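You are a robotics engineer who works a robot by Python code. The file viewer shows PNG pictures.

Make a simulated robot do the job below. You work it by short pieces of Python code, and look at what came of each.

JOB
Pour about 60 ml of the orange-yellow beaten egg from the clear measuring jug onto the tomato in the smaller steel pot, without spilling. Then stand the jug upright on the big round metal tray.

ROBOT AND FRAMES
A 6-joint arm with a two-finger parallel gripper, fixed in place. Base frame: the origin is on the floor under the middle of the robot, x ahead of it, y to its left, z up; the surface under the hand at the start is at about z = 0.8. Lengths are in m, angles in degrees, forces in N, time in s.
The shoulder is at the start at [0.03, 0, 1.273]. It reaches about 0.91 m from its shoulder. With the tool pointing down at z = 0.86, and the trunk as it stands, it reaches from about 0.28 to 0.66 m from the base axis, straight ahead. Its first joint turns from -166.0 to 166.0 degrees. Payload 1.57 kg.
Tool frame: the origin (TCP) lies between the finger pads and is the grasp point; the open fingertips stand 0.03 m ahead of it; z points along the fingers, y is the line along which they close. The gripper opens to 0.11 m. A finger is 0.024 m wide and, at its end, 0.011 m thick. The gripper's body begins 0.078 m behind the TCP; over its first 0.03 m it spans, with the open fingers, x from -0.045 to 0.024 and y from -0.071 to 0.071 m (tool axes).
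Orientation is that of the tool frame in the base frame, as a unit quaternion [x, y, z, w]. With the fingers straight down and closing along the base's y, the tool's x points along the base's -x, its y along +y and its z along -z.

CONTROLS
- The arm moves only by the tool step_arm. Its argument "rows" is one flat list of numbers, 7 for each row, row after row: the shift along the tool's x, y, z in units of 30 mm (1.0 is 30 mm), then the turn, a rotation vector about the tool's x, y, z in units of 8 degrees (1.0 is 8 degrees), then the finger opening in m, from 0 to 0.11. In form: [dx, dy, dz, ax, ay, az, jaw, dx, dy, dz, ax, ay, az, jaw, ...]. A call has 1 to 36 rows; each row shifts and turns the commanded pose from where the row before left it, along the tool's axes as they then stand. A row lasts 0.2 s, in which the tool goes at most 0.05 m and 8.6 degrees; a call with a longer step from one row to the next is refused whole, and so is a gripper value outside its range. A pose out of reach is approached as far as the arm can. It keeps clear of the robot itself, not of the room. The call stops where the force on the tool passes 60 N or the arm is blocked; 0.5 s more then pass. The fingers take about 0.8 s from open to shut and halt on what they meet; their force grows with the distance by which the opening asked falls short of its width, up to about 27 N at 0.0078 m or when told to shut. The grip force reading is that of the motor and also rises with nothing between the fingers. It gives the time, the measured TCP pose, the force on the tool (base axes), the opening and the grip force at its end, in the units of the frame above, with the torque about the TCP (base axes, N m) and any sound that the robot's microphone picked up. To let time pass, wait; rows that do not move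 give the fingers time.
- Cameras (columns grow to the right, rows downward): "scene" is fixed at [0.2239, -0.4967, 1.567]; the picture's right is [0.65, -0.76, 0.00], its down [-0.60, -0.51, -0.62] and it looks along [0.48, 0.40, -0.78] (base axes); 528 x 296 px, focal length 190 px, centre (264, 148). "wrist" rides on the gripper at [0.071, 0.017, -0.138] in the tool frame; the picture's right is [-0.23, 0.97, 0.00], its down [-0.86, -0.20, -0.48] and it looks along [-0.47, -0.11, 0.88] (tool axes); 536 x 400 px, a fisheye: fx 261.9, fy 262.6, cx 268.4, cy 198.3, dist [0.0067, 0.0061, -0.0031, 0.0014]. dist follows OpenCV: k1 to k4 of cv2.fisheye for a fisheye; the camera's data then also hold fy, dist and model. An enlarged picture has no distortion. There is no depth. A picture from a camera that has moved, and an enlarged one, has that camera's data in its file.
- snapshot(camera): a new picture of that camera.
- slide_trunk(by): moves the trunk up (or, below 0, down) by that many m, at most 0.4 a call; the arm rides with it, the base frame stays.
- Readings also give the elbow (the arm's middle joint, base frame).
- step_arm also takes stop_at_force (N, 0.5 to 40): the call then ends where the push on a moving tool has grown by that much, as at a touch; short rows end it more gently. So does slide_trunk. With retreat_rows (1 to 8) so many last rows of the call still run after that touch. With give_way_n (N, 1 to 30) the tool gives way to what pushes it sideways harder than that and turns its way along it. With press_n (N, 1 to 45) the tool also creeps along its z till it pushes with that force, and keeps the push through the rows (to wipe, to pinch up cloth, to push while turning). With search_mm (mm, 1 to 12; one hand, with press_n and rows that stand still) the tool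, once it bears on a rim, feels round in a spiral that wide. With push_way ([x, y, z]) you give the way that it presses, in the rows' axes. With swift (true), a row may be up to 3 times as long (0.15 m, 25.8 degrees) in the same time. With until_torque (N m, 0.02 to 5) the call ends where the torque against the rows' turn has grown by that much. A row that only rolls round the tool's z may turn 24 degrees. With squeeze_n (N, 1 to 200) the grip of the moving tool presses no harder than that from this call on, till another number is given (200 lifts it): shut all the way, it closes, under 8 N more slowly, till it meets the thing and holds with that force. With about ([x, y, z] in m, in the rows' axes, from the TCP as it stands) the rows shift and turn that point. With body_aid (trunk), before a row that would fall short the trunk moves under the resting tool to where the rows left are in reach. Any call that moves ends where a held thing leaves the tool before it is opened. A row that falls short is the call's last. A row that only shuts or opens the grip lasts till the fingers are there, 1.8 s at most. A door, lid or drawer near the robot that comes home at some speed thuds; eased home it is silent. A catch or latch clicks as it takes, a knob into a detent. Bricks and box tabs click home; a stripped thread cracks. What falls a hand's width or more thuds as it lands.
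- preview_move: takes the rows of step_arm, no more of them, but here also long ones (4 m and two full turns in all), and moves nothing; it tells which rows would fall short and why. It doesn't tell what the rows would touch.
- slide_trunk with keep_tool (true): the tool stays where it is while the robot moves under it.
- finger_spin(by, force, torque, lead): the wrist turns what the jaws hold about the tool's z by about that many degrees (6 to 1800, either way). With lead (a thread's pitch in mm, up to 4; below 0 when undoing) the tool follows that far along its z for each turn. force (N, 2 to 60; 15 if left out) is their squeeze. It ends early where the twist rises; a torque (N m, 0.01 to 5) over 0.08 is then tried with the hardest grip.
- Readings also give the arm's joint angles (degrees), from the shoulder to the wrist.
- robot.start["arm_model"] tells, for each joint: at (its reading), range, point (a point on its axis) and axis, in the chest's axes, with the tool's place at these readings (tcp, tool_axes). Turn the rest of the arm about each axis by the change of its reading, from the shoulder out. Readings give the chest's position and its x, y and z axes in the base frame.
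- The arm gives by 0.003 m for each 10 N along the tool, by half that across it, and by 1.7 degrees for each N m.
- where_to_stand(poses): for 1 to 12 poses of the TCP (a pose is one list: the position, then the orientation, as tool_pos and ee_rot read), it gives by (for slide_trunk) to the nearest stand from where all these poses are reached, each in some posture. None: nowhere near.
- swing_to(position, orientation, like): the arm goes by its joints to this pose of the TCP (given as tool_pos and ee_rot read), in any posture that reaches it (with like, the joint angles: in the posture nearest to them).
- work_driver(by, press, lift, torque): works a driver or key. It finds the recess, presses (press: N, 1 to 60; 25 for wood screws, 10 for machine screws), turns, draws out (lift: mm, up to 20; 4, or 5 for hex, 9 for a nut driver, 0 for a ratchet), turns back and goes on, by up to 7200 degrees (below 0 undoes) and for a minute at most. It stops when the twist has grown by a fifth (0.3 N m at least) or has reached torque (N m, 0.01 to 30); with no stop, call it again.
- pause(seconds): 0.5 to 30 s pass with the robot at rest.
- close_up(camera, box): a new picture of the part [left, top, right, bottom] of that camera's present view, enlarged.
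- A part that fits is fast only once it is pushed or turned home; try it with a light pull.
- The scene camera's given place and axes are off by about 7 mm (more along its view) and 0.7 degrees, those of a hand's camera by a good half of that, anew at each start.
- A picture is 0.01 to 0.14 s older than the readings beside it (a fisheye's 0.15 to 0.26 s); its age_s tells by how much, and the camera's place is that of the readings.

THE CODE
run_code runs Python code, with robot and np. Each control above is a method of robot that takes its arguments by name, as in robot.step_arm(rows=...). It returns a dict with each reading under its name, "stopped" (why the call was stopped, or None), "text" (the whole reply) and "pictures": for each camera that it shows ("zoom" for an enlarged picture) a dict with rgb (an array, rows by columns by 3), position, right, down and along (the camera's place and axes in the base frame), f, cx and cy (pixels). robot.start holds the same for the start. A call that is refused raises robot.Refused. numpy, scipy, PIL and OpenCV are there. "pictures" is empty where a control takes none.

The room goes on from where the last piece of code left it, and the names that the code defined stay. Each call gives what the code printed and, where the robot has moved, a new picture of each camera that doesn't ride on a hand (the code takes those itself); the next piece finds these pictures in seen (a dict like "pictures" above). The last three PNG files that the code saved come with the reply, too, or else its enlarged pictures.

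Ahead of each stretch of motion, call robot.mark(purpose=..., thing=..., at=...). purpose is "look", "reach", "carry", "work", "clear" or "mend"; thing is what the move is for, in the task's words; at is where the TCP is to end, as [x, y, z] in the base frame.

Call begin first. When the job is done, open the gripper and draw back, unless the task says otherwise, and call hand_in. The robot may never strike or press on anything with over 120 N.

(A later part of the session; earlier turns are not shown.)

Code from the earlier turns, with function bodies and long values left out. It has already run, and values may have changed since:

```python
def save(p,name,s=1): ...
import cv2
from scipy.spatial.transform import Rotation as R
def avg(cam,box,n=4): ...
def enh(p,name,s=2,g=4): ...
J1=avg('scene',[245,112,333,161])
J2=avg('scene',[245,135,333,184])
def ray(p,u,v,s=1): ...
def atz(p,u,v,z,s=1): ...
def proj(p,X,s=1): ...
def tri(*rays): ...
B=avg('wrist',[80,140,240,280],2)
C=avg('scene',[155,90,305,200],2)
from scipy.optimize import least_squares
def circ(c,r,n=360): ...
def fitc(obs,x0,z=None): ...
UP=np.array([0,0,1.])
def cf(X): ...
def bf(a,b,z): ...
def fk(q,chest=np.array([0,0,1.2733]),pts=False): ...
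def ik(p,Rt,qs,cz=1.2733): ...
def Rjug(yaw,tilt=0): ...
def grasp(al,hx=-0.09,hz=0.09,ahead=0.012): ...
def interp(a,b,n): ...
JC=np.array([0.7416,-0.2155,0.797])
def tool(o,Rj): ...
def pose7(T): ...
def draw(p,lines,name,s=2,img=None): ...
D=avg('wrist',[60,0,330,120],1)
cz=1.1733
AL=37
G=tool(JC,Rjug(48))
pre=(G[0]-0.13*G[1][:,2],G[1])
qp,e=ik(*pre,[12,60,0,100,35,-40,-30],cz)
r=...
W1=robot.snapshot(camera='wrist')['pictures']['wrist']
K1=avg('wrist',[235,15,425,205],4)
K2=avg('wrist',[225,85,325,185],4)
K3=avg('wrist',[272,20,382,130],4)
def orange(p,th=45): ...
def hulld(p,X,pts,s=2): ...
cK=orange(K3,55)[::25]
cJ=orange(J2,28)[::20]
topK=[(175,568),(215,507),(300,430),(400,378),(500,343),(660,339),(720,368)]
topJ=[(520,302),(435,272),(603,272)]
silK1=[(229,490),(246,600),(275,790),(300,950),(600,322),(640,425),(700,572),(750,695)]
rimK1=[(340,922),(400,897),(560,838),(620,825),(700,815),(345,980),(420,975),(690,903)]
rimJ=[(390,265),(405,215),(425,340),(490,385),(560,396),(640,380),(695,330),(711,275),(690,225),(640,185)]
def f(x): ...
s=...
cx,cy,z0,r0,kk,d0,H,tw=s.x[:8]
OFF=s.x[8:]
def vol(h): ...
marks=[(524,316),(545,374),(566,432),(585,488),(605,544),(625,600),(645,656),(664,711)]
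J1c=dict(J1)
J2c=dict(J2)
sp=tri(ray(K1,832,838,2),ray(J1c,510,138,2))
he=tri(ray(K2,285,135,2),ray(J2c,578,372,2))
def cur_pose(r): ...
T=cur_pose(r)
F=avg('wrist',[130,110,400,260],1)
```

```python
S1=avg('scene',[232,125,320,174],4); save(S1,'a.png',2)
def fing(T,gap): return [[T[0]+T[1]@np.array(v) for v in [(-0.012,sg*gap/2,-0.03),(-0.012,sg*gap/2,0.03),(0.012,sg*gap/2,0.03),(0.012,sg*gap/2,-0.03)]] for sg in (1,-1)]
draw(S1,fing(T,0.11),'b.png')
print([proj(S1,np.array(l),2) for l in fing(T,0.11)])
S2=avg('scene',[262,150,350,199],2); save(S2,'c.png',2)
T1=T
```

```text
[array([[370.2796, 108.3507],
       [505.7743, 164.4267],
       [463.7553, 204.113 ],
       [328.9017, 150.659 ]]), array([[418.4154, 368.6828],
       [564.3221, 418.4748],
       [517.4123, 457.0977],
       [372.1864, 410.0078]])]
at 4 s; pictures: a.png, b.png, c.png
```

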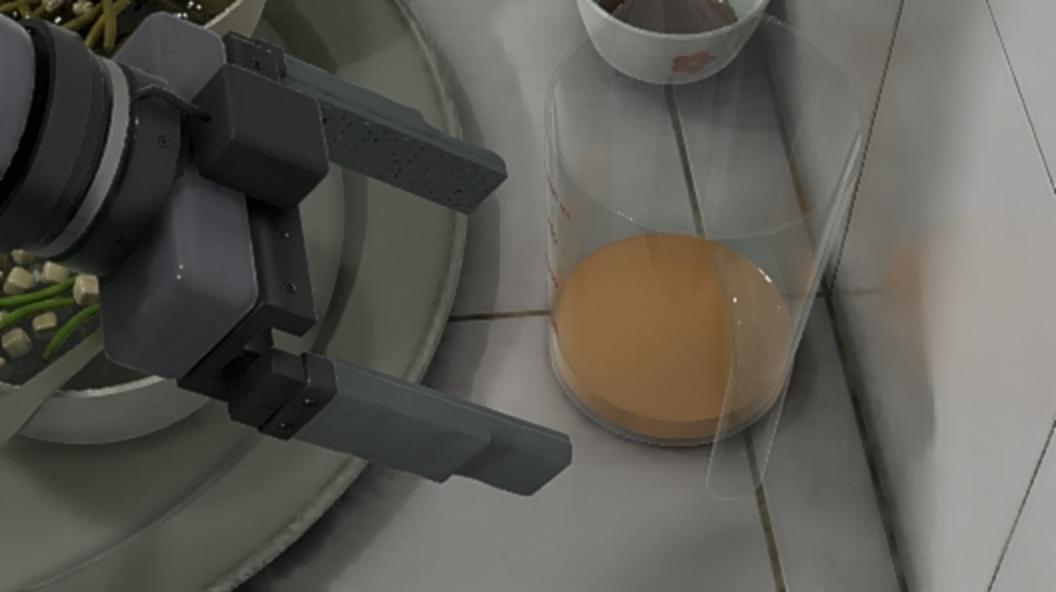

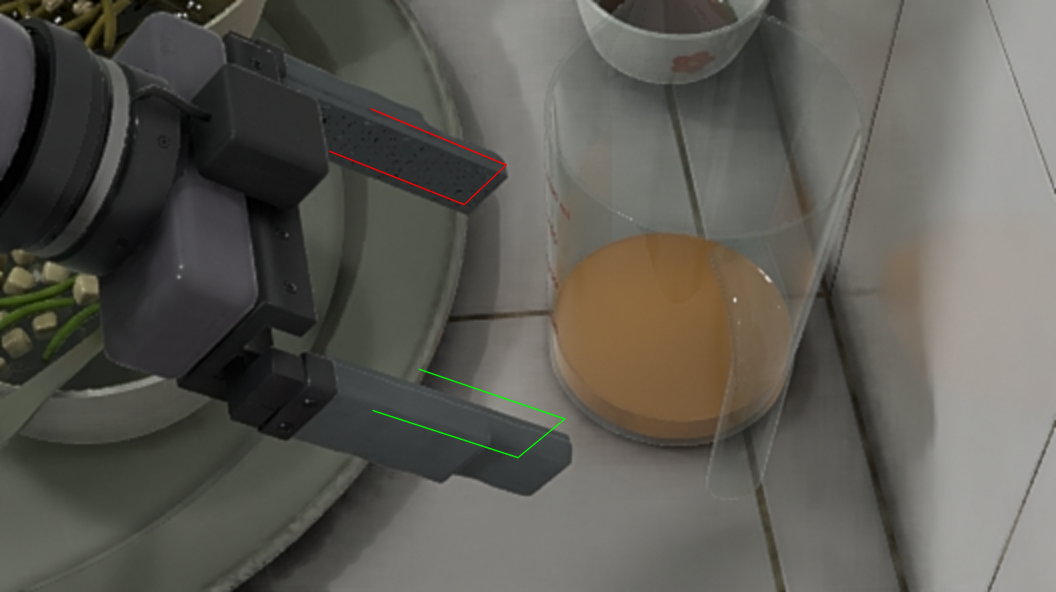

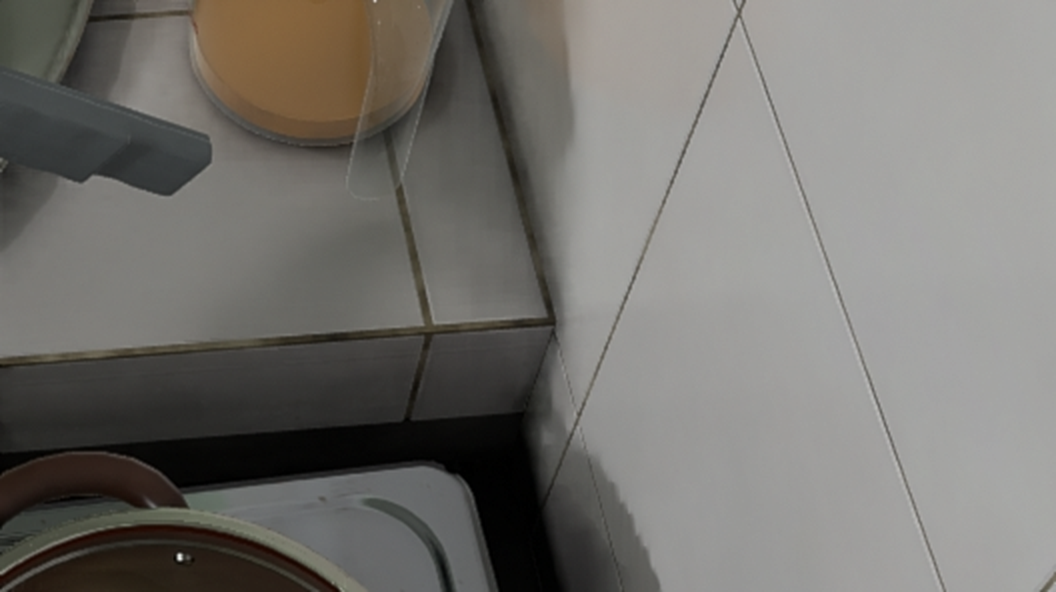

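```python
def corr(p,e):
    M=np.stack([p['right'],p['down'],p['along']],1); M2=M@R.from_rotvec(e[3:6]).as_matrix()
    q=dict(p); q['position']=p['position']+M@e[:3]; q['right'],q['down'],q['along']=M2.T; return q
def isscene(p): return abs(p['position'][2]-1.567)<1e-3
feats={'corner':[(S2,555,324,2),(B,355,615,2),(F,395,260,2)],
 'joint':[(S2,428,331,2),(B,387,536,2),(F,366,190,2)],
 'wallx':[(S2,579,416,2),(B,277,568,2),(F,303,262,2)],
 'front':[(C,130,527,2),(D,868,90,2)],
 'egg1':[(C,364,395,2),(D,837,629,2)],'egg2':[(C,430,393,2),(D,789,720,2)],
 'spout':[(K1,832,838,2),(J1,510,138,2)],
 'wallx2':[(S2,739,9,2),(W1,967,427,2)]}
names=list(feats); X0=np.array([tri(*[ray(*o) for o in feats[n]])[0] for n in names])
def fb(x):
    ew,es,w=x[:6],x[6:12],x[12]; X=x[13:].reshape(-1,3); res=[]
    def add(p,u,v,s,P,sig=1):
        o,d=ray(corr(p,es if isscene(p) else ew),u,v,s); e=P-o; dist=np.linalg.norm(e)
        res.extend(np.cross(e,d)/(sig*np.hypot(0.0004,0.0015*dist)))
    for n,P in zip(names,X):
        for o in feats[n]: add(*o,P,2 if n in('egg1','egg2','spout','wallx2') else 1)
    tp=lambda v,T=T1:T[0]+T[1]@np.array(v)
    add(F,786,400,2,tp((w,.055,.03)));add(F,795,502,2,tp((-w,.055,.03)));add(F,251,520,2,tp((w,-.055,.03)));add(F,290,610,2,tp((-w,-.055,.03)))
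    add(S1,508,176,2,tp((-w,.055,.03)));add(S1,468,214,2,tp((w,.055,.03)));add(S1,569,436,2,tp((-w,-.055,.03)))
    res.extend(ew[:3]/0.004);res.extend(ew[3:]/np.radians(0.4));res.extend(es[:3]/0.007);res.extend(es[3:]/np.radians(0.6)); res.append((w-0.0115)/0.001)
    res.extend([(X[0,2]-X[1,2])/0.001,(X[0,2]-X[3,2])/0.001,(X[0,2]-0.8)/0.003])
    return np.array(res)
sb=least_squares(fb,np.r_[np.zeros(12),0.0115,X0.ravel()],x_scale=0.01); EW,ES=sb.x[:6],sb.x[6:12]
print(EW[:3],np.degrees(EW[3:]),ES[:3],np.degrees(ES[3:]),sb.x[12],np.sqrt(np.mean(sb.fun**2)),np.abs(sb.fun).max())
for n,P in zip(names,sb.x[13:].reshape(-1,3)): print(n,P,cf(P))
def cc(p): return corr(p,ES if isscene(p) else EW)
k1,k2,k3,j1,j2=map(cc,(K1,K2,K3,J1,J2))
rimK1=[(340,922),(400,897),(560,838),(345,980),(420,975)]
def f(x):
    cx,cy,z0,r0,k,d,H,t,ox,oy,oz=x*0.001
    off=np.array([ox,oy,oz])
    b=circ([cx,cy,z0],r0); tp=circ([cx,cy,z0+d],r0+k*d); ob=circ([cx,cy,z0],r0+t); rim=circ([cx,cy,z0+H],r0+k*H+t)
    return np.r_[hulld(k3,np.r_[b,tp],cK)*0.5,hulld(k3,tp,topK),hulld(j2,np.r_[b,tp]+off,cJ)*0.3,hulld(j2,tp+off,topJ),hulld(k1,np.r_[ob,rim],silK1),hulld(k1,rim,rimK1)*0.5,hulld(j1,rim+off,rimJ)*0.5,off/0.001]
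def nj(f,h):
    def J(x): return np.stack([(f(x+h*e)-f(x-h*e))/(2*h) for e in np.eye(len(x))],1)
    return J
s=least_squares(f,[741,-215,803,47,70,15,137,2,0,0,0],jac=nj(f,0.05),loss='soft_l1'); print(s.x,np.abs(s.fun).mean(),np.median(np.abs(s.fun)))
cx,cy,z0,r0,kk,d0,H,tw=s.x[:8]*0.001
print('V0',vol(d0))
for i,(u,v) in enumerate(marks):
    o,dd=ray(k1,u,v,2); ts=np.linspace(0.15,0.4,25001); X=o+ts[:,None]*dd
    j=np.argmax(np.hypot(X[:,0]-cx,X[:,1]-cy)<r0+tw+kk*(X[:,2]-z0)); print(125*(i+1),round(X[j,2]-z0,4),round(vol(X[j,2]-z0),1),np.degrees(np.arctan2(X[j,1]-cy,X[j,0]-cx)).round(1))
sp=tri(ray(k1,832,838,2),ray(j1,510,138,2)); he=tri(ray(k2,285,135,2),ray(j2,578,372,2))
for X in (sp,he): v=X[0]-[cx,cy,z0]; print(X,np.hypot(*v[:2]),np.degrees(np.arctan2(v[1],v[0])),v[2])
L=[circ([cx,cy,z0],r0),circ([cx,cy,z0+d0],r0+kk*d0),circ([cx,cy,z0+H],r0+kk*H+tw)]
draw(k1,L,'a.png');draw(cc(S1),L,'b.png')
```

```text
[0.0152 0.0047 0.0115] [ 2.3627 -2.2756 -1.946 ] [ 0.0007  0.0575 -0.025 ] [ 4.3272 -0.7445 -2.0104] 0.010008721731434645 8.917981959022404 48.80391381639194
corner [ 0.6844 -0.3592  0.8055] [0.23   0.7379 0.8055]
joint [ 0.6525 -0.3245  0.8071] [0.232  0.6909 0.8071]
wallx [ 0.6595 -0.3859  0.7989] [0.1935 0.7392 0.7989]
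front [0.1986 0.1112 0.8038] [0.219  0.0618 0.8038]
egg1 [0.4023 0.0505 0.8402] [0.3202 0.2487 0.8402]
egg2 [0.4402 0.0119 0.8416] [0.3197 0.3029 0.8416]
spout [ 0.776  -0.165   0.9385] [0.432  0.6653 0.9385]
wallx2 [ 0.9004 -0.1583  0.9814] [0.5247 0.7487 0.9814]
[ 744.4053 -228.8308  791.2148   46.0406   84.6411   13.6621  144.8114
    3.5595    0.1392   29.7367   17.2229] 4.039735701777689 2.6206595175554495
V0 93.28488023062931
125 0.0185 127.3 116.2
250 0.0354 251.4 115.7
375 0.0517 377.8 115.3
500 0.0668 501.9 115.2
625 0.0814 627.4 114.9
750 0.0955 754.3 114.6
875 0.1091 882.2 114.3
1000 0.122 1008.7 114.2
(array([ 0.779 , -0.1575,  0.9487]), [0.0178, 0.0178]) 0.07928486341336764 64.14162134393037 0.15746487058557268
(array([ 0.6718, -0.2796,  0.8425]), [0.0068, 0.0068]) 0.08855728006985933 -145.057001644133 0.05133171035367101
at 4 s; pictures: a.png, b.png
```

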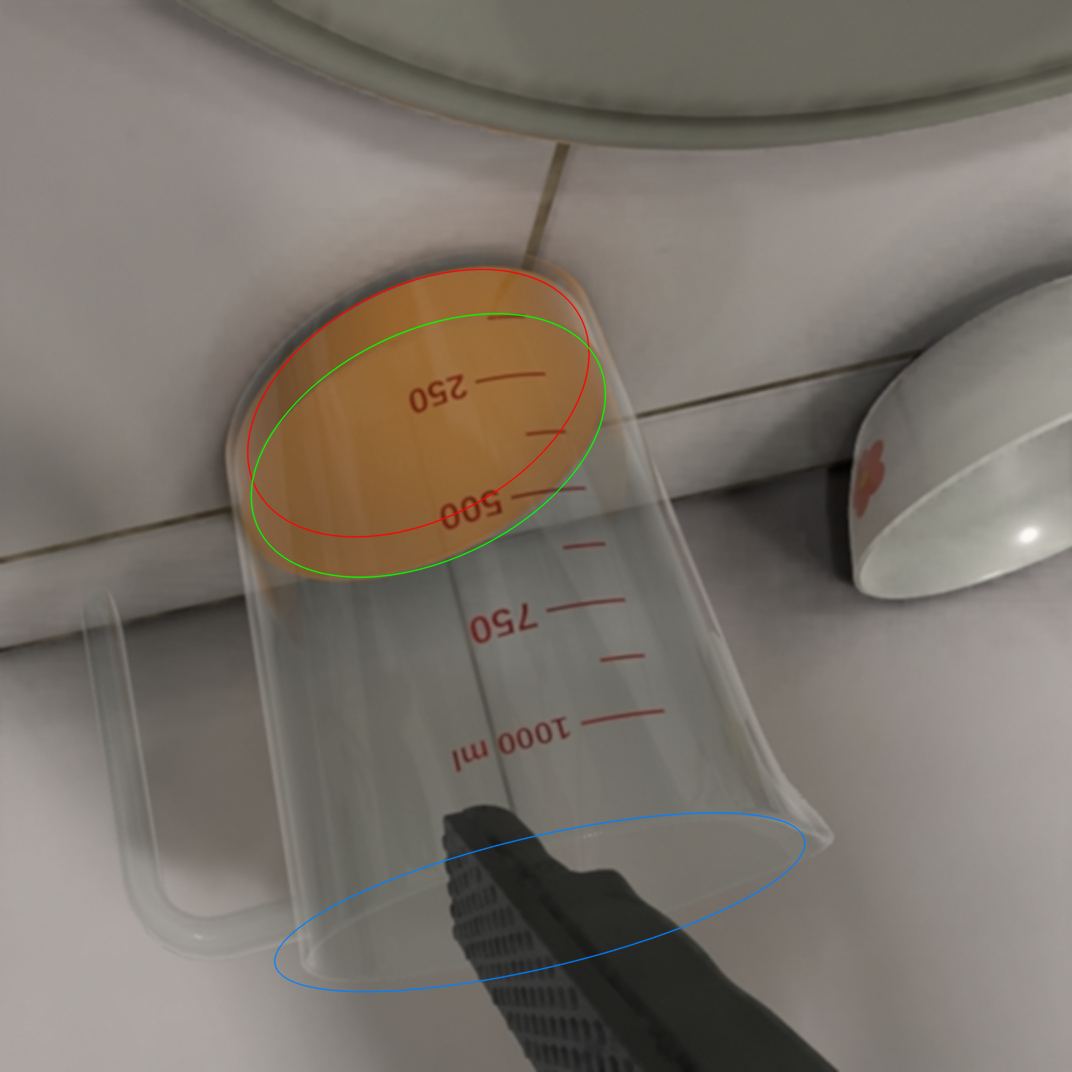

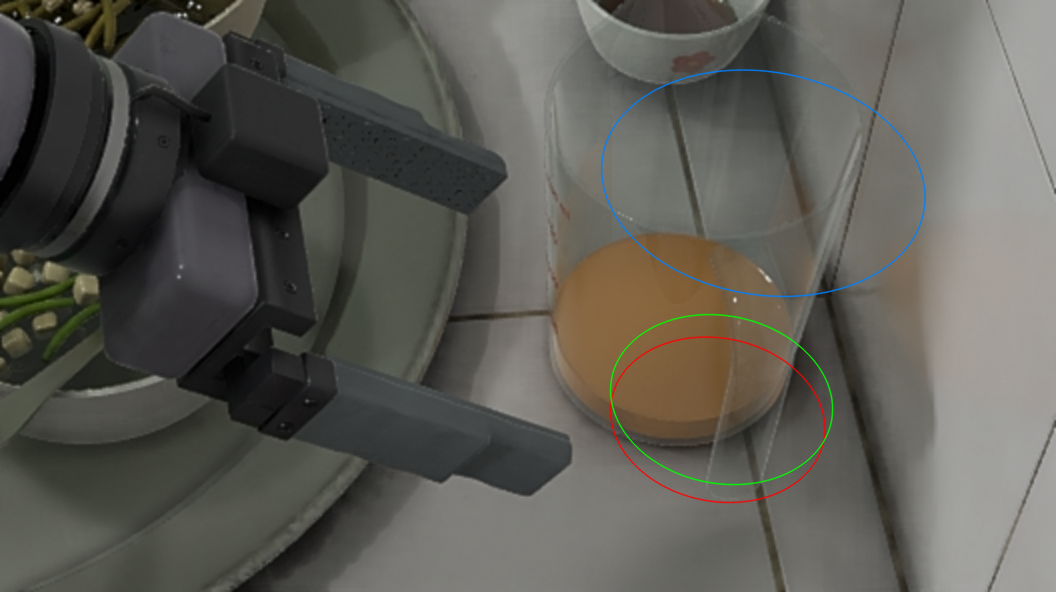

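```python
del feats['wallx2']
names=list(feats); X0=np.array([tri(*[ray(*o) for o in feats[n]])[0] for n in names])
sb=least_squares(fb,np.r_[np.zeros(12),0.0115,X0.ravel()],x_scale=0.01); EW,ES=sb.x[:6],sb.x[6:12]
print(EW[:3],np.degrees(EW[3:]),ES[:3],np.degrees(ES[3:]),sb.x[12],np.sqrt(np.mean(sb.fun**2)),np.abs(sb.fun).max())
for n,P in zip(names,sb.x[13:].reshape(-1,3)): print(n,P,cf(P))
k1,k2,k3,j1,j2=map(cc,(K1,K2,K3,J1,J2))
s=least_squares(f,[741,-215,803,47,70,15,137,2,0,0,0],jac=nj(f,0.05),loss='soft_l1'); print(s.x,np.abs(s.fun).mean(),np.median(np.abs(s.fun)))
cx,cy,z0,r0,kk,d0,H,tw=s.x[:8]*0.001
print('V0',vol(d0))
for i,(u,v) in enumerate(marks):
    o,dd=ray(k1,u,v,2); ts=np.linspace(0.15,0.4,25001); X=o+ts[:,None]*dd
    j=np.argmax(np.hypot(X[:,0]-cx,X[:,1]-cy)<r0+tw+kk*(X[:,2]-z0)); print(125*(i+1),round(X[j,2]-z0,4),round(vol(X[j,2]-z0),1),np.degrees(np.arctan2(X[j,1]-cy,X[j,0]-cx)).round(1))
sp=tri(ray(k1,832,838,2),ray(j1,510,138,2)); he=tri(ray(k2,285,135,2),ray(j2,578,372,2))
for X in (sp,he): v=X[0]-[cx,cy,z0]; print(X,np.hypot(*v[:2]),np.degrees(np.arctan2(v[1],v[0])),v[2])
L=[circ([cx,cy,z0],r0),circ([cx,cy,z0+d0],r0+kk*d0),circ([cx,cy,z0+H],r0+kk*H+tw)]
draw(k1,L,'a.png');draw(cc(S1),L,'b.png')
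```

```text
[ 0.009  -0.001  -0.0031] [-0.0328 -0.5258  0.0197] [-0.0001 -0.0041  0.0012] [ 0.0372 -0.0936  0.5181] 0.011012553861804067 0.4590627217838849 2.2523729142271667
corner [ 0.6925 -0.3625  0.8033] [0.2333 0.746  0.8033]
joint [ 0.6598 -0.327   0.8036] [0.2354 0.6978 0.8036]
wallx [ 0.6668 -0.3893  0.7956] [0.1962 0.7467 0.7956]
front [0.2134 0.1263 0.8032] [0.2402 0.0616 0.8032]
egg1 [0.4118 0.0597 0.8332] [0.3334 0.2489 0.8332]
egg2 [0.4497 0.019  0.831 ] [0.3314 0.3046 0.831 ]
spout [ 0.7894 -0.1622  0.9424] [0.4435 0.6729 0.9424]
[ 739.8056 -217.1628  805.2671   46.9949   71.1969   13.8096  140.0759
    2.7206   -0.3378    4.1892    0.6661] 2.129839693868706 0.8854964674765083
V0 97.8328257441523
125 0.0164 117.0 116.6
250 0.0322 234.9 116.2
375 0.0476 354.6 115.8
500 0.062 471.9 115.7
625 0.076 590.5 115.4
750 0.0897 710.4 115.2
875 0.1029 831.5 114.9
1000 0.1157 951.2 114.8
(array([ 0.7898, -0.1614,  0.9431]), [0.0015, 0.0015]) 0.07484059068322575 48.12372701810017 0.13782612232029123
(array([ 0.6776, -0.2845,  0.8346]), [0.0006, 0.0006]) 0.09166929564887832 -132.7591096976575 0.02933181599741208
at 4 s; pictures: a.png, b.png
```

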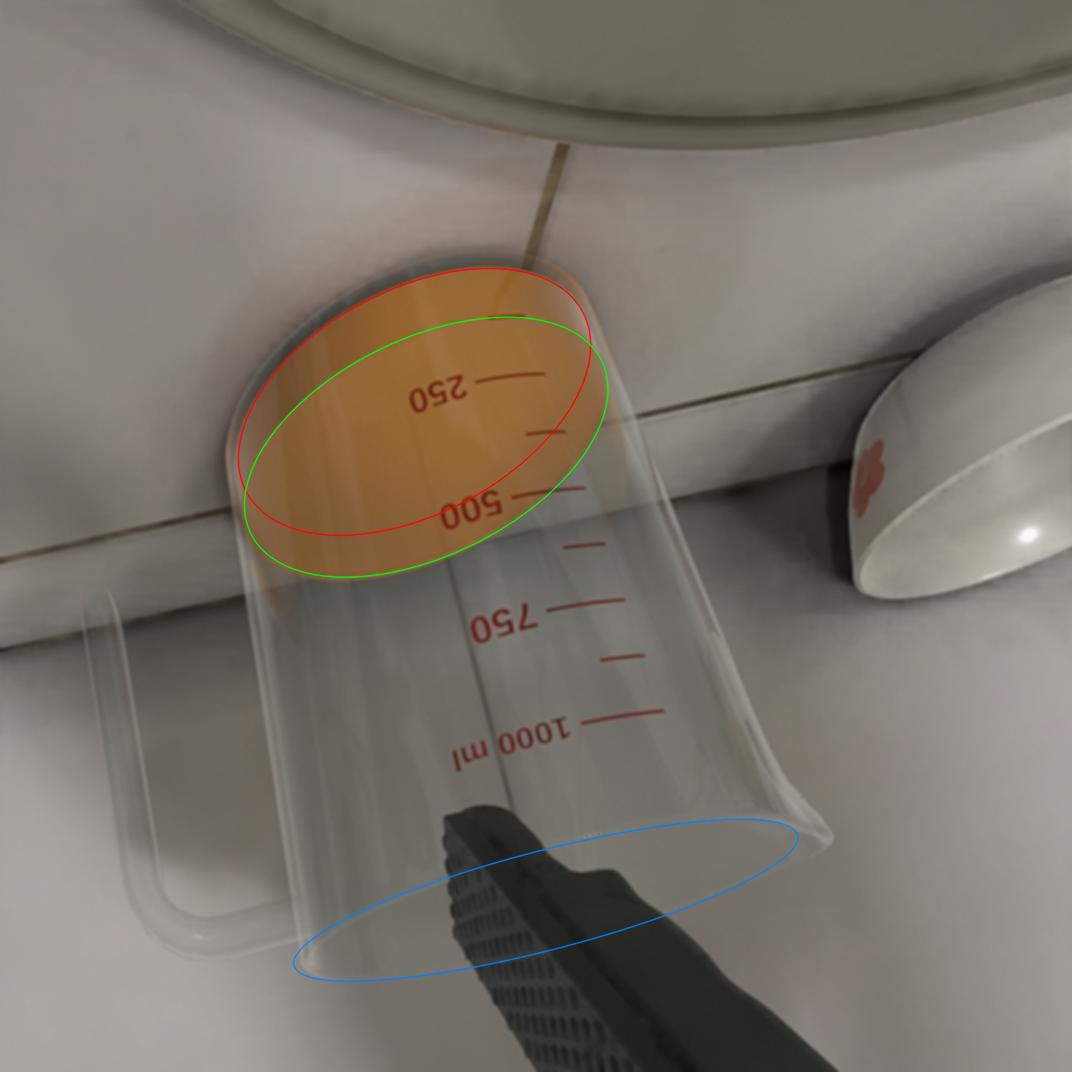

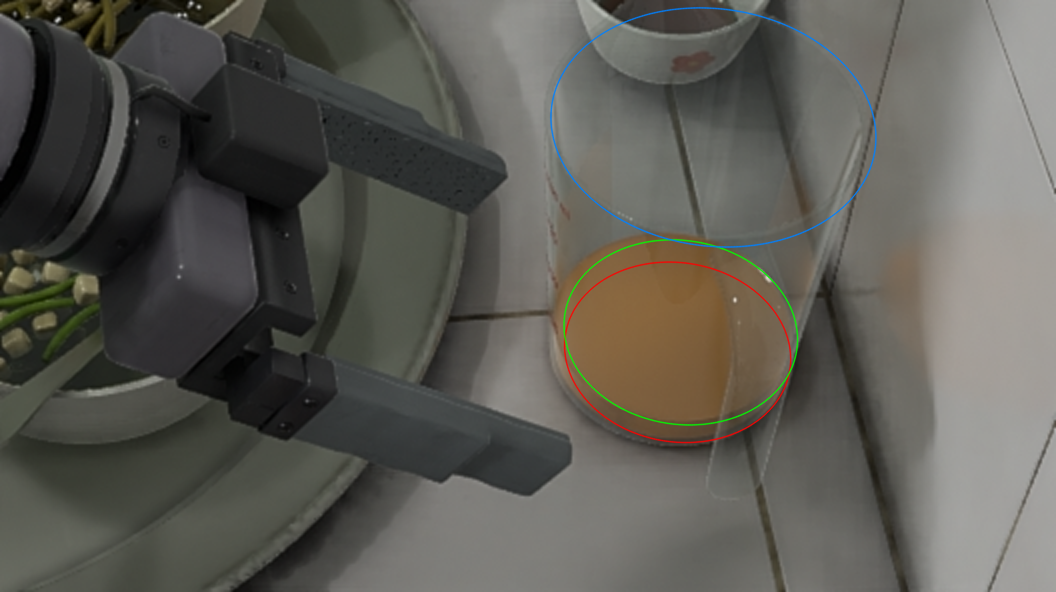

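```python
JO=np.array([cx-0.0007,cy+0.0012,0.802]); YAW=47.5; Rj0=Rjug(YAW)
def onplane(p,u,v,O=JO,Rj=Rj0,s=2):
    o,d=ray(p,u,v,s); n=Rj[:,1]; X=o+d*((O-o)@n)/(d@n); return Rj.T@(X-O)
for n,pts in dict(outer=[(248,190),(270,345),(300,530),(330,700),(350,820)],inner=[(343,190),(372,380),(400,565),(430,745),(445,830)],barlo=[(545,903),(750,853)],barhi=[(560,1008),(770,958)],body=[(640,120),(700,490),(760,860),(780,1010)],end=[(285,107)]).items():
    print(n,[onplane(k2,u,v)[[0,2]] for u,v in pts])
print('spout',[onplane(k1,u,v)[[0,2]] for u,v in [(750,695),(770,745),(790,782),(812,810),(832,838)]])
print('handle from scene')
for u,v in [(551,360),(606,362),(576,250),(632,250),(555,128),(612,120)]:
    o,d=ray(j2,u,v,2); n=Rj0[:,0]; X=o+d*((JO-0.094*n-o)@n)/(d@n); print(Rj0.T@(X-JO))
f_=cc(F)
for u,v in [(826,390),(850,408),(890,445),(930,447),(965,480),(1010,530),(1070,590)]:
    o,d=ray(f_,u,v,2); n=T1[1][:,0]; X=o+d*((T1[0]+0.011*n-o)@n)/(d@n); print('finger',T1[1].T@(X-T1[0]))
```

```text
outer [array([-0.0977,  0.0382]), array([-0.0984,  0.0571]), array([-0.0988,  0.0793]), array([-0.099 ,  0.0993]), array([-0.0992,  0.1131])]
inner [array([-0.0871,  0.0409]), array([-0.0879,  0.064 ]), array([-0.0886,  0.0859]), array([-0.0891,  0.1068]), array([-0.0892,  0.1165])]
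barlo [array([-0.08  ,  0.1268]), array([-0.0576,  0.1262])]
barhi [array([-0.0806,  0.1384]), array([-0.0578,  0.1378])]
body [array([-0.0531,  0.0413]), array([-0.055 ,  0.0852]), array([-0.0567,  0.1271]), array([-0.0579,  0.1435])]
end [array([-0.0918,  0.0293])]
spout [array([0.0638, 0.1004]), array([0.0651, 0.1141]), array([0.0672, 0.1244]), array([0.0703, 0.1324]), array([0.0729, 0.1403])]
handle from scene
[-0.094   0.0114  0.0473]
[-0.094  -0.0105  0.0414]
[-0.094   0.0098  0.1169]
[-0.094  -0.0109  0.113 ]
[-0.094   0.0249  0.1872]
[-0.094   0.0059  0.1882]
finger [0.011  0.0632 0.0308]
finger [0.011  0.0644 0.0185]
finger [ 0.011   0.0652 -0.0017]
finger [ 0.011   0.0701 -0.0057]
finger [ 0.011   0.0701 -0.0196]
finger [ 0.011   0.0694 -0.0362]
finger [ 0.011   0.0692 -0.0521]
at 4 s; pictures: none, as the robot has not moved
```

```python
def rows_for(T0,poses,jaws):
    rows=[]; cur=T0
    if np.isscalar(jaws): jaws=[jaws]*len(poses)
    for T,j in zip(poses,jaws):
        d=cur[1].T@(T[0]-cur[0]); rv=R.from_matrix(cur[1].T@T[1]).as_rotvec(degrees=True)
        rows+=[*(d/0.03),*(rv/8),j]; cur=T
    return [float(x) for x in rows]
def mix(a,b,s):
    rv=R.from_matrix(b[1]@a[1].T).as_rotvec(); return (a[0]+(b[0]-a[0])*s,R.from_rotvec(rv*s).as_matrix()@a[1])
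def ease(n): t=np.linspace(0,1,n+1)[1:]; return t*t*(3-2*t)
base=robot.pause(seconds=3); print(base['text'])
g=grasp(AL,hx=-0.094,hz=0.092,ahead=0.010); g=(g[0],R.from_euler('y',-1,degrees=True).as_matrix()@g[1])
G=tool(JO,Rj0); near=(G[0]-0.042*G[1][:,2],G[1]); print(G[0])
T=cur_pose(base)
ss=[0.01,0.03,0.06,0.10,0.16,0.25,0.42,0.65,0.85,0.96,1]
rows=rows_for(T,[mix(T,near,s) for s in ss],0.029)
print(robot.preview_move(rows=rows+rows_for(near,[mix(near,G,s) for s in ease(4)],0.029))['text'])
```

```text
clock: 7.0
tool_pos: [0.5973, -0.206, 0.9731]
ee_rot: [0.32, 0.835, -0.161, 0.417]
wrist_force: [-0.2, 0.1, 0.6]
mean force: [-0.01, 0.05, -0.04]
moment: [-0.03, 0.0, -0.03]
finger_gap: 0.11
finger_force: 0.0
joint angles: [10.2, 44.5, 0.0, 111.3, 58.7, -39.8, -12.4]
elbow: [0.292, -0.046, 1.3925]
trunk travel left (down, up): [-0.166, 0.424]
chest position: [0.0002, 0.0004, 1.1736]
chest axes: [[1.0, 0.0, 0.0], [0.0, 1.0, 0.0], [0.0, 0.0, 1.0]]
[ 0.6697 -0.2799  0.9   ]
every row is in reach
at 7 s; pictures: scene
```

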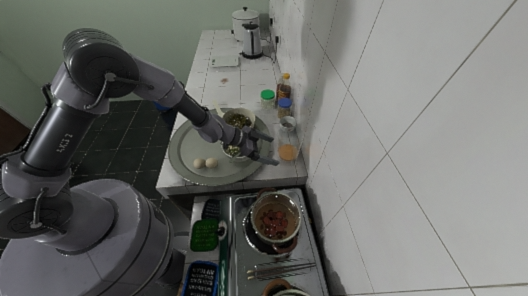

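```python
robot.mark(purpose='reach',thing='clear measuring jug',at=[float(x) for x in G[0]])
r=robot.step_arm(rows=rows); print(r['text']); print(pose7(near))
T2=cur_pose(r)
def jugl(O,Rj):
    h=np.array([[-.0977,0,.032],[-.0992,0,.115],[-.09,0,.134],[-.08,0,.1384],[-.058,0,.138],[-.058,0,.1265],[-.08,0,.1268],[-.0892,0,.1165],[-.087,0,.032]])
    return [O+c@Rj.T for c in (circ([0,0,0.003],r0),circ([0,0,0.143],0.059),h)]
F2=avg('wrist',[200,60,400,260],3); save(F2,'a.png',2); draw(cc(F2),jugl(JO,Rj0)+fing(G,0.029),'b.png')
S3=avg('scene',[240,125,328,174],2); draw(cc(S3),fing(G,0.029),'c.png')
```

```text
clock: 10.8
tool_pos: [0.6446, -0.2578, 0.9241]
ee_rot: [0.33, 0.832, -0.154, 0.418]
wrist_force: [1.2, 0.7, 0.3]
moment: [0.04, 0.01, 0.01]
finger_gap: 0.0291
finger_force: 0.0
joint angles: [15.3, 56.4, 0.0, 95.5, 54.6, -34.6, -14.6]
elbow: [0.3254, -0.0795, 1.3342]
joints allow a turn about the tool's z of: [180.0, -150.0]
trunk travel left (down, up): [-0.166, 0.424]
chest position: [0.0002, 0.0003, 1.1736]
chest axes: [[1.0, 0.0, 0.0], [0.0, 1.0, 0.0001], [0.0, -0.0001, 1.0]]
[0.6446837045942526, -0.25753551045918865, 0.9252905315115013, 0.32797491978801535, 0.8326428609521478, -0.15443422237225277, 0.41867456222673083]
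at 11 s; pictures: scene, a.png, b.png, c.png
```

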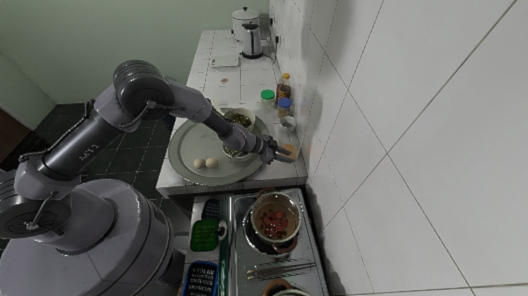

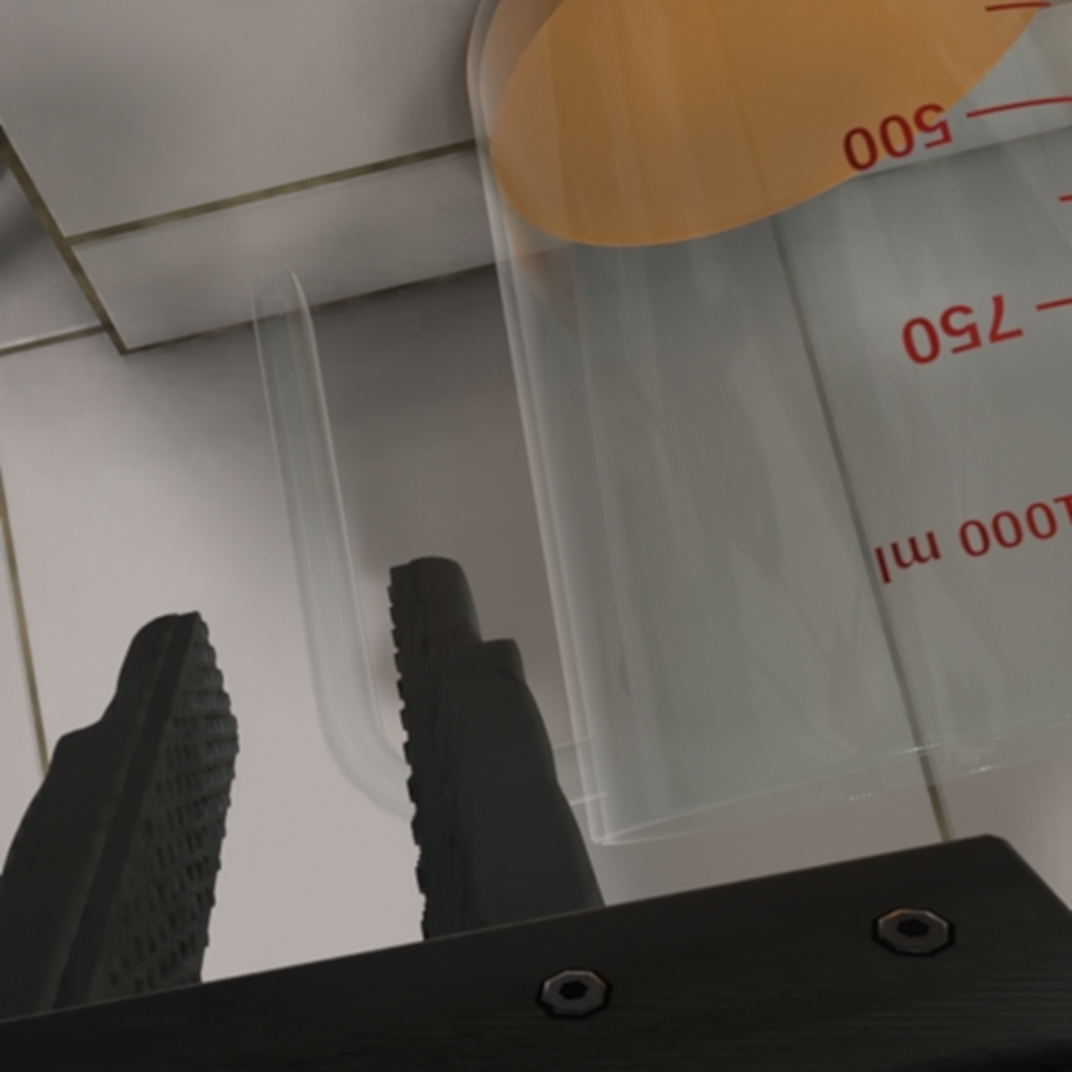

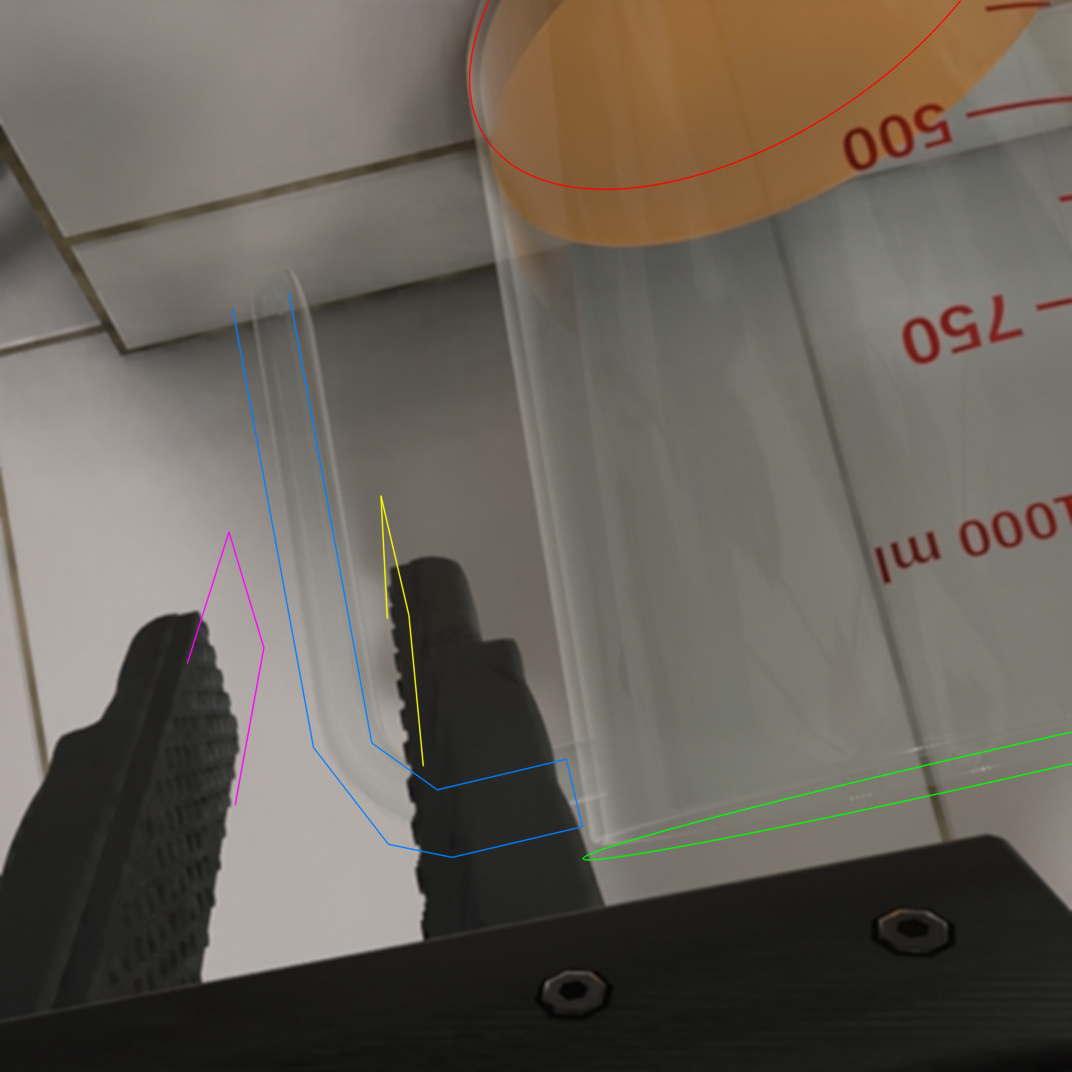

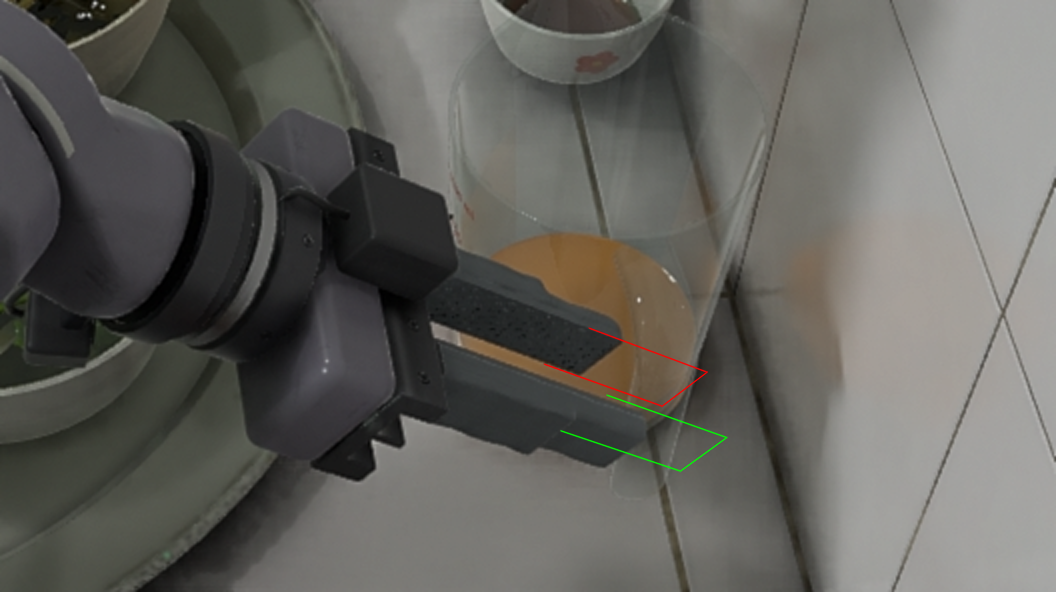

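```python
K4=avg('wrist',[280,0,510,230],3); save(K4,'k4.png',2)
JO=JO+0.0022*Rj0[:,0]-0.002*UP
g=grasp(AL,hx=-0.094,hz=0.092,ahead=0.010); g=(g[0],R.from_euler('y',-1.5,degrees=True).as_matrix()@g[1])
G=tool(JO,Rj0)
robot.mark(purpose='reach',thing='clear measuring jug',at=[float(x) for x in G[0]])
poses=[mix(T2,G,s) for s in ease(5)]+[G]*4
r=robot.step_arm(rows=rows_for(T2,poses,[0.029]*5+[0.022,0.015,0.008,0.0])); print(r['text']); print(pose7(G))
T3=cur_pose(r)
W3=robot.snapshot(camera='wrist')['pictures']['wrist']; save(W3,'w3.png',2)
S4=avg('scene',[245,125,333,174],2); save(S4,'c.png',2)
```

```text
clock: 13.7
tool_pos: [0.6712, -0.2787, 0.8984]
ee_rot: [0.329, 0.832, -0.149, 0.421]
wrist_force: [-0.1, -0.8, 1.3]
mean force: [-0.22, -0.17, 0.31]
moment: [0.14, -0.14, 0.02]
finger_gap: 0.0096
finger_force: 27.2
joint angles: [16.9, 62.9, 0.0, 86.0, 54.1, -31.1, -17.9]
elbow: [0.3382, -0.0945, 1.2999]
joints allow a turn about the tool's z of: [190.0, -150.0]
trunk travel left (down, up): [-0.166, 0.424]
chest position: [0.0001, 0.0003, 1.1736]
chest axes: [[1.0, 0.0, 0.0001], [0.0, 1.0, 0.0], [-0.0001, 0.0, 1.0]]
[0.6711982930738514, -0.2782493782497244, 0.8980181502315205, 0.3297739034060724, 0.8318975722524151, -0.15078735852838124, 0.4200699637213943]
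at 14 s; pictures: scene, k4.png, w3.png, c.png
```

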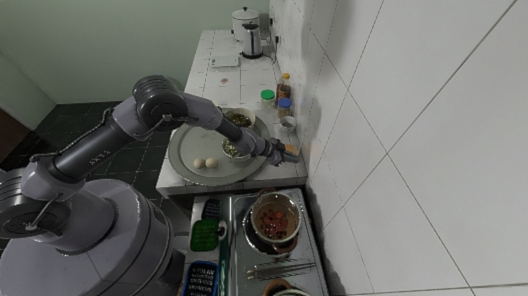

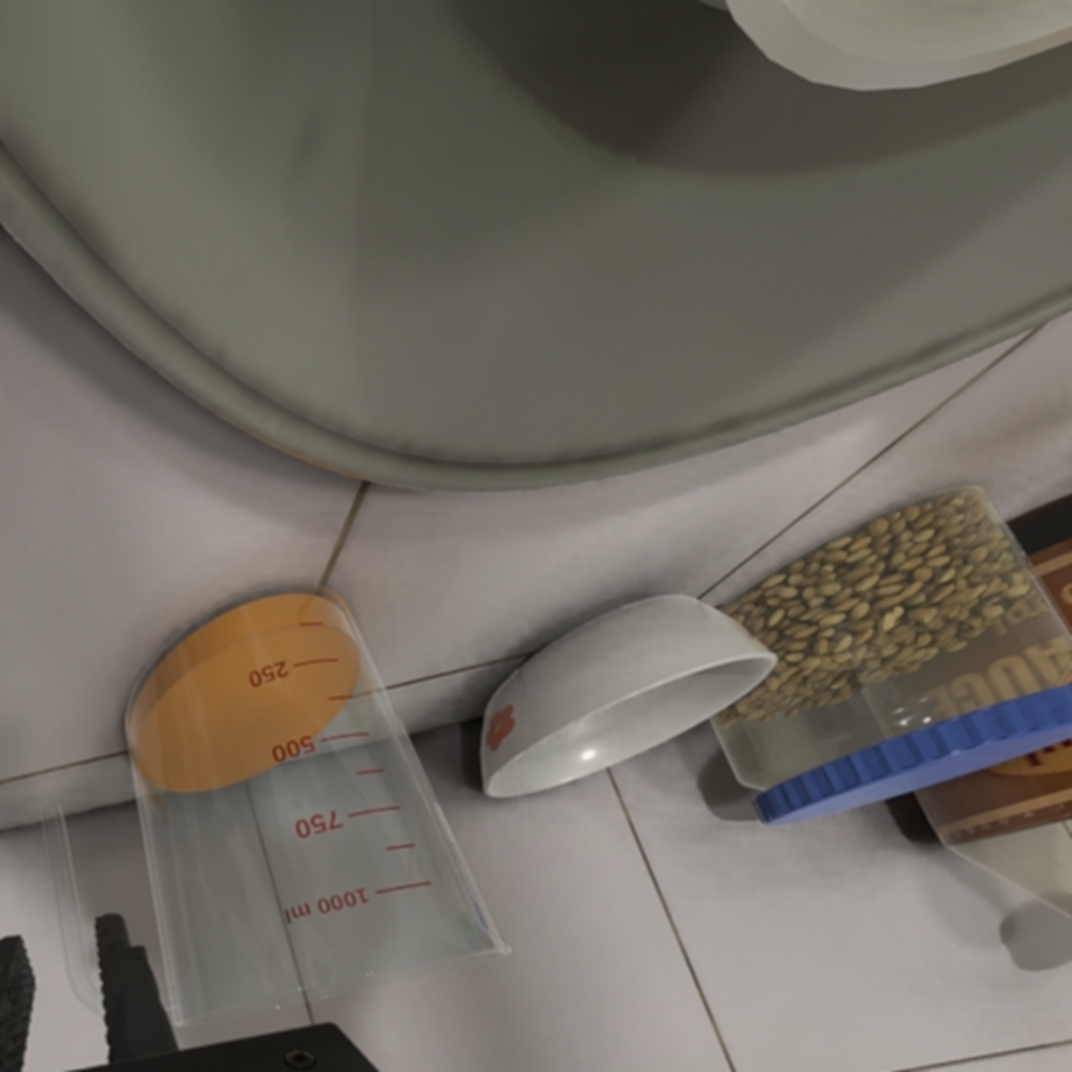

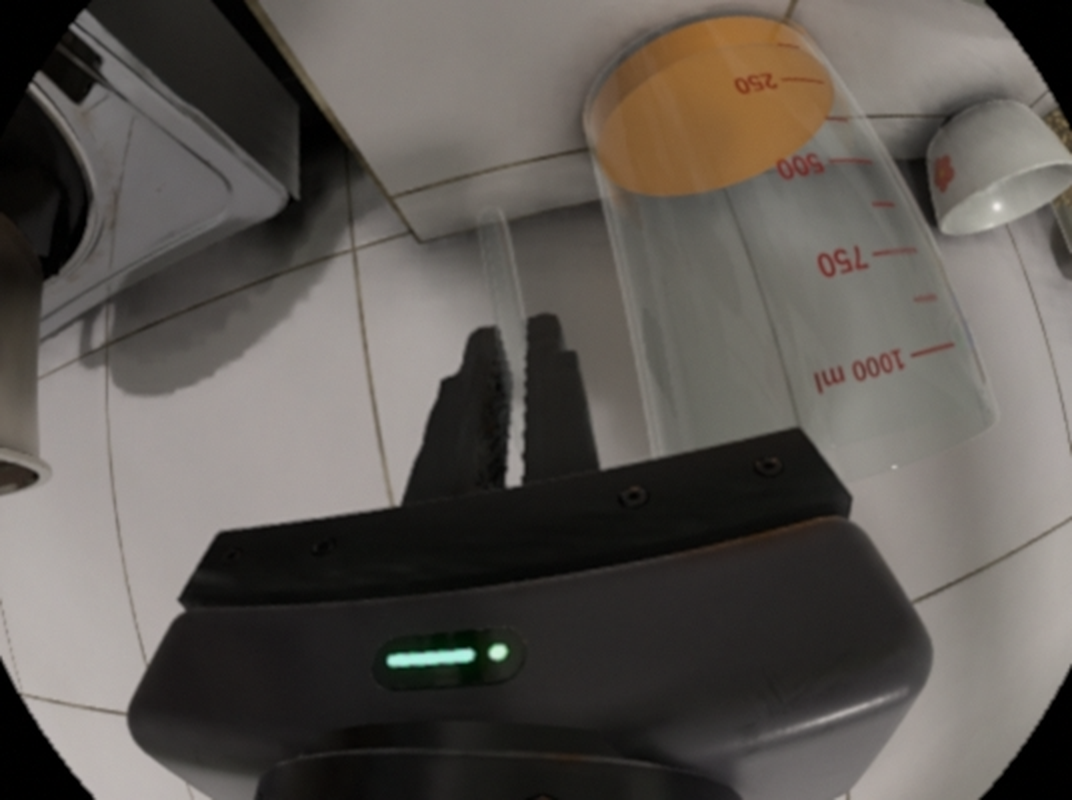

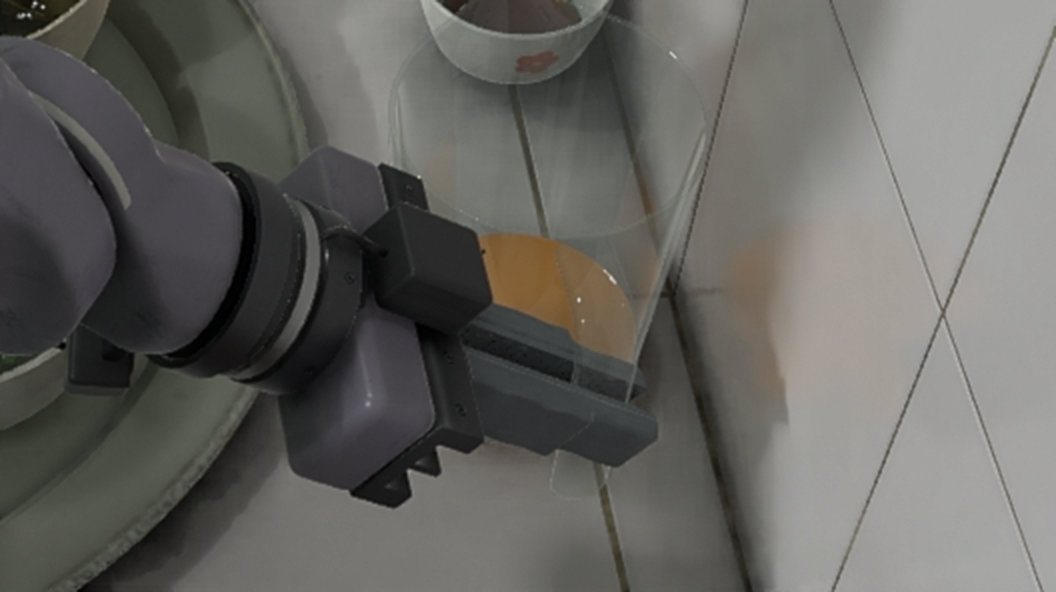

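```python
def mosaic(boxes,target,up,f=900,size=(1100,1000),n=1):
    ps=[cc(avg('wrist',b,n)) for b in boxes]
    o=ps[0]['position']; al=np.array(target)-o; al/=np.linalg.norm(al); rt=np.cross(al,up); rt/=np.linalg.norm(rt); dn=np.cross(al,rt)
    Wd,Ht=size; u,v=np.meshgrid(np.arange(Wd)+0.5,np.arange(Ht)+0.5)
    dirs=al+((u-Wd/2)/f)[...,None]*rt+((v-Ht/2)/f)[...,None]*dn
    acc=np.zeros((Ht,Wd,3)); wt=np.zeros((Ht,Wd))
    for p in ps:
        z=dirs@p['along']; z=np.where(z>0.05,z,np.nan); mu=p['cx']+p['f']*(dirs@p['right'])/z-0.5; mv=p['cy']+p['f']*(dirs@p['down'])/z-0.5
        h,w=p['rgb'].shape[:2]; edge=np.nan_to_num(np.clip(np.minimum(np.minimum(mu-1,w-2-mu),np.minimum(mv-1,h-2-mv))/10,0,1))
        w_=edge*np.nan_to_num(p['f']/500.)**4
        acc+=cv2.remap(p['f32'].astype(np.float32),np.nan_to_num(mu).astype(np.float32),np.nan_to_num(mv).astype(np.float32),cv2.INTER_CUBIC)*w_[...,None]; wt+=w_
    a=np.clip(acc/np.maximum(wt,1e-9)[...,None],0,255)
    return dict(position=o,right=rt,down=dn,along=al,f=f,cx=Wd/2,cy=Ht/2,f32=a,rgb=a.round().astype(np.uint8))
BOX=[[282,0,372,100],[350,0,440,90],[285,80,405,200],[380,60,480,160],[400,140,515,255],[310,150,430,270],[220,60,330,240]]
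M0=mosaic(BOX,JO+[0,0,0.07],UP,f=880,size=(1000,1000)); save(M0,'m0.png')
```

```text
at 14 s; pictures: m0.png
```

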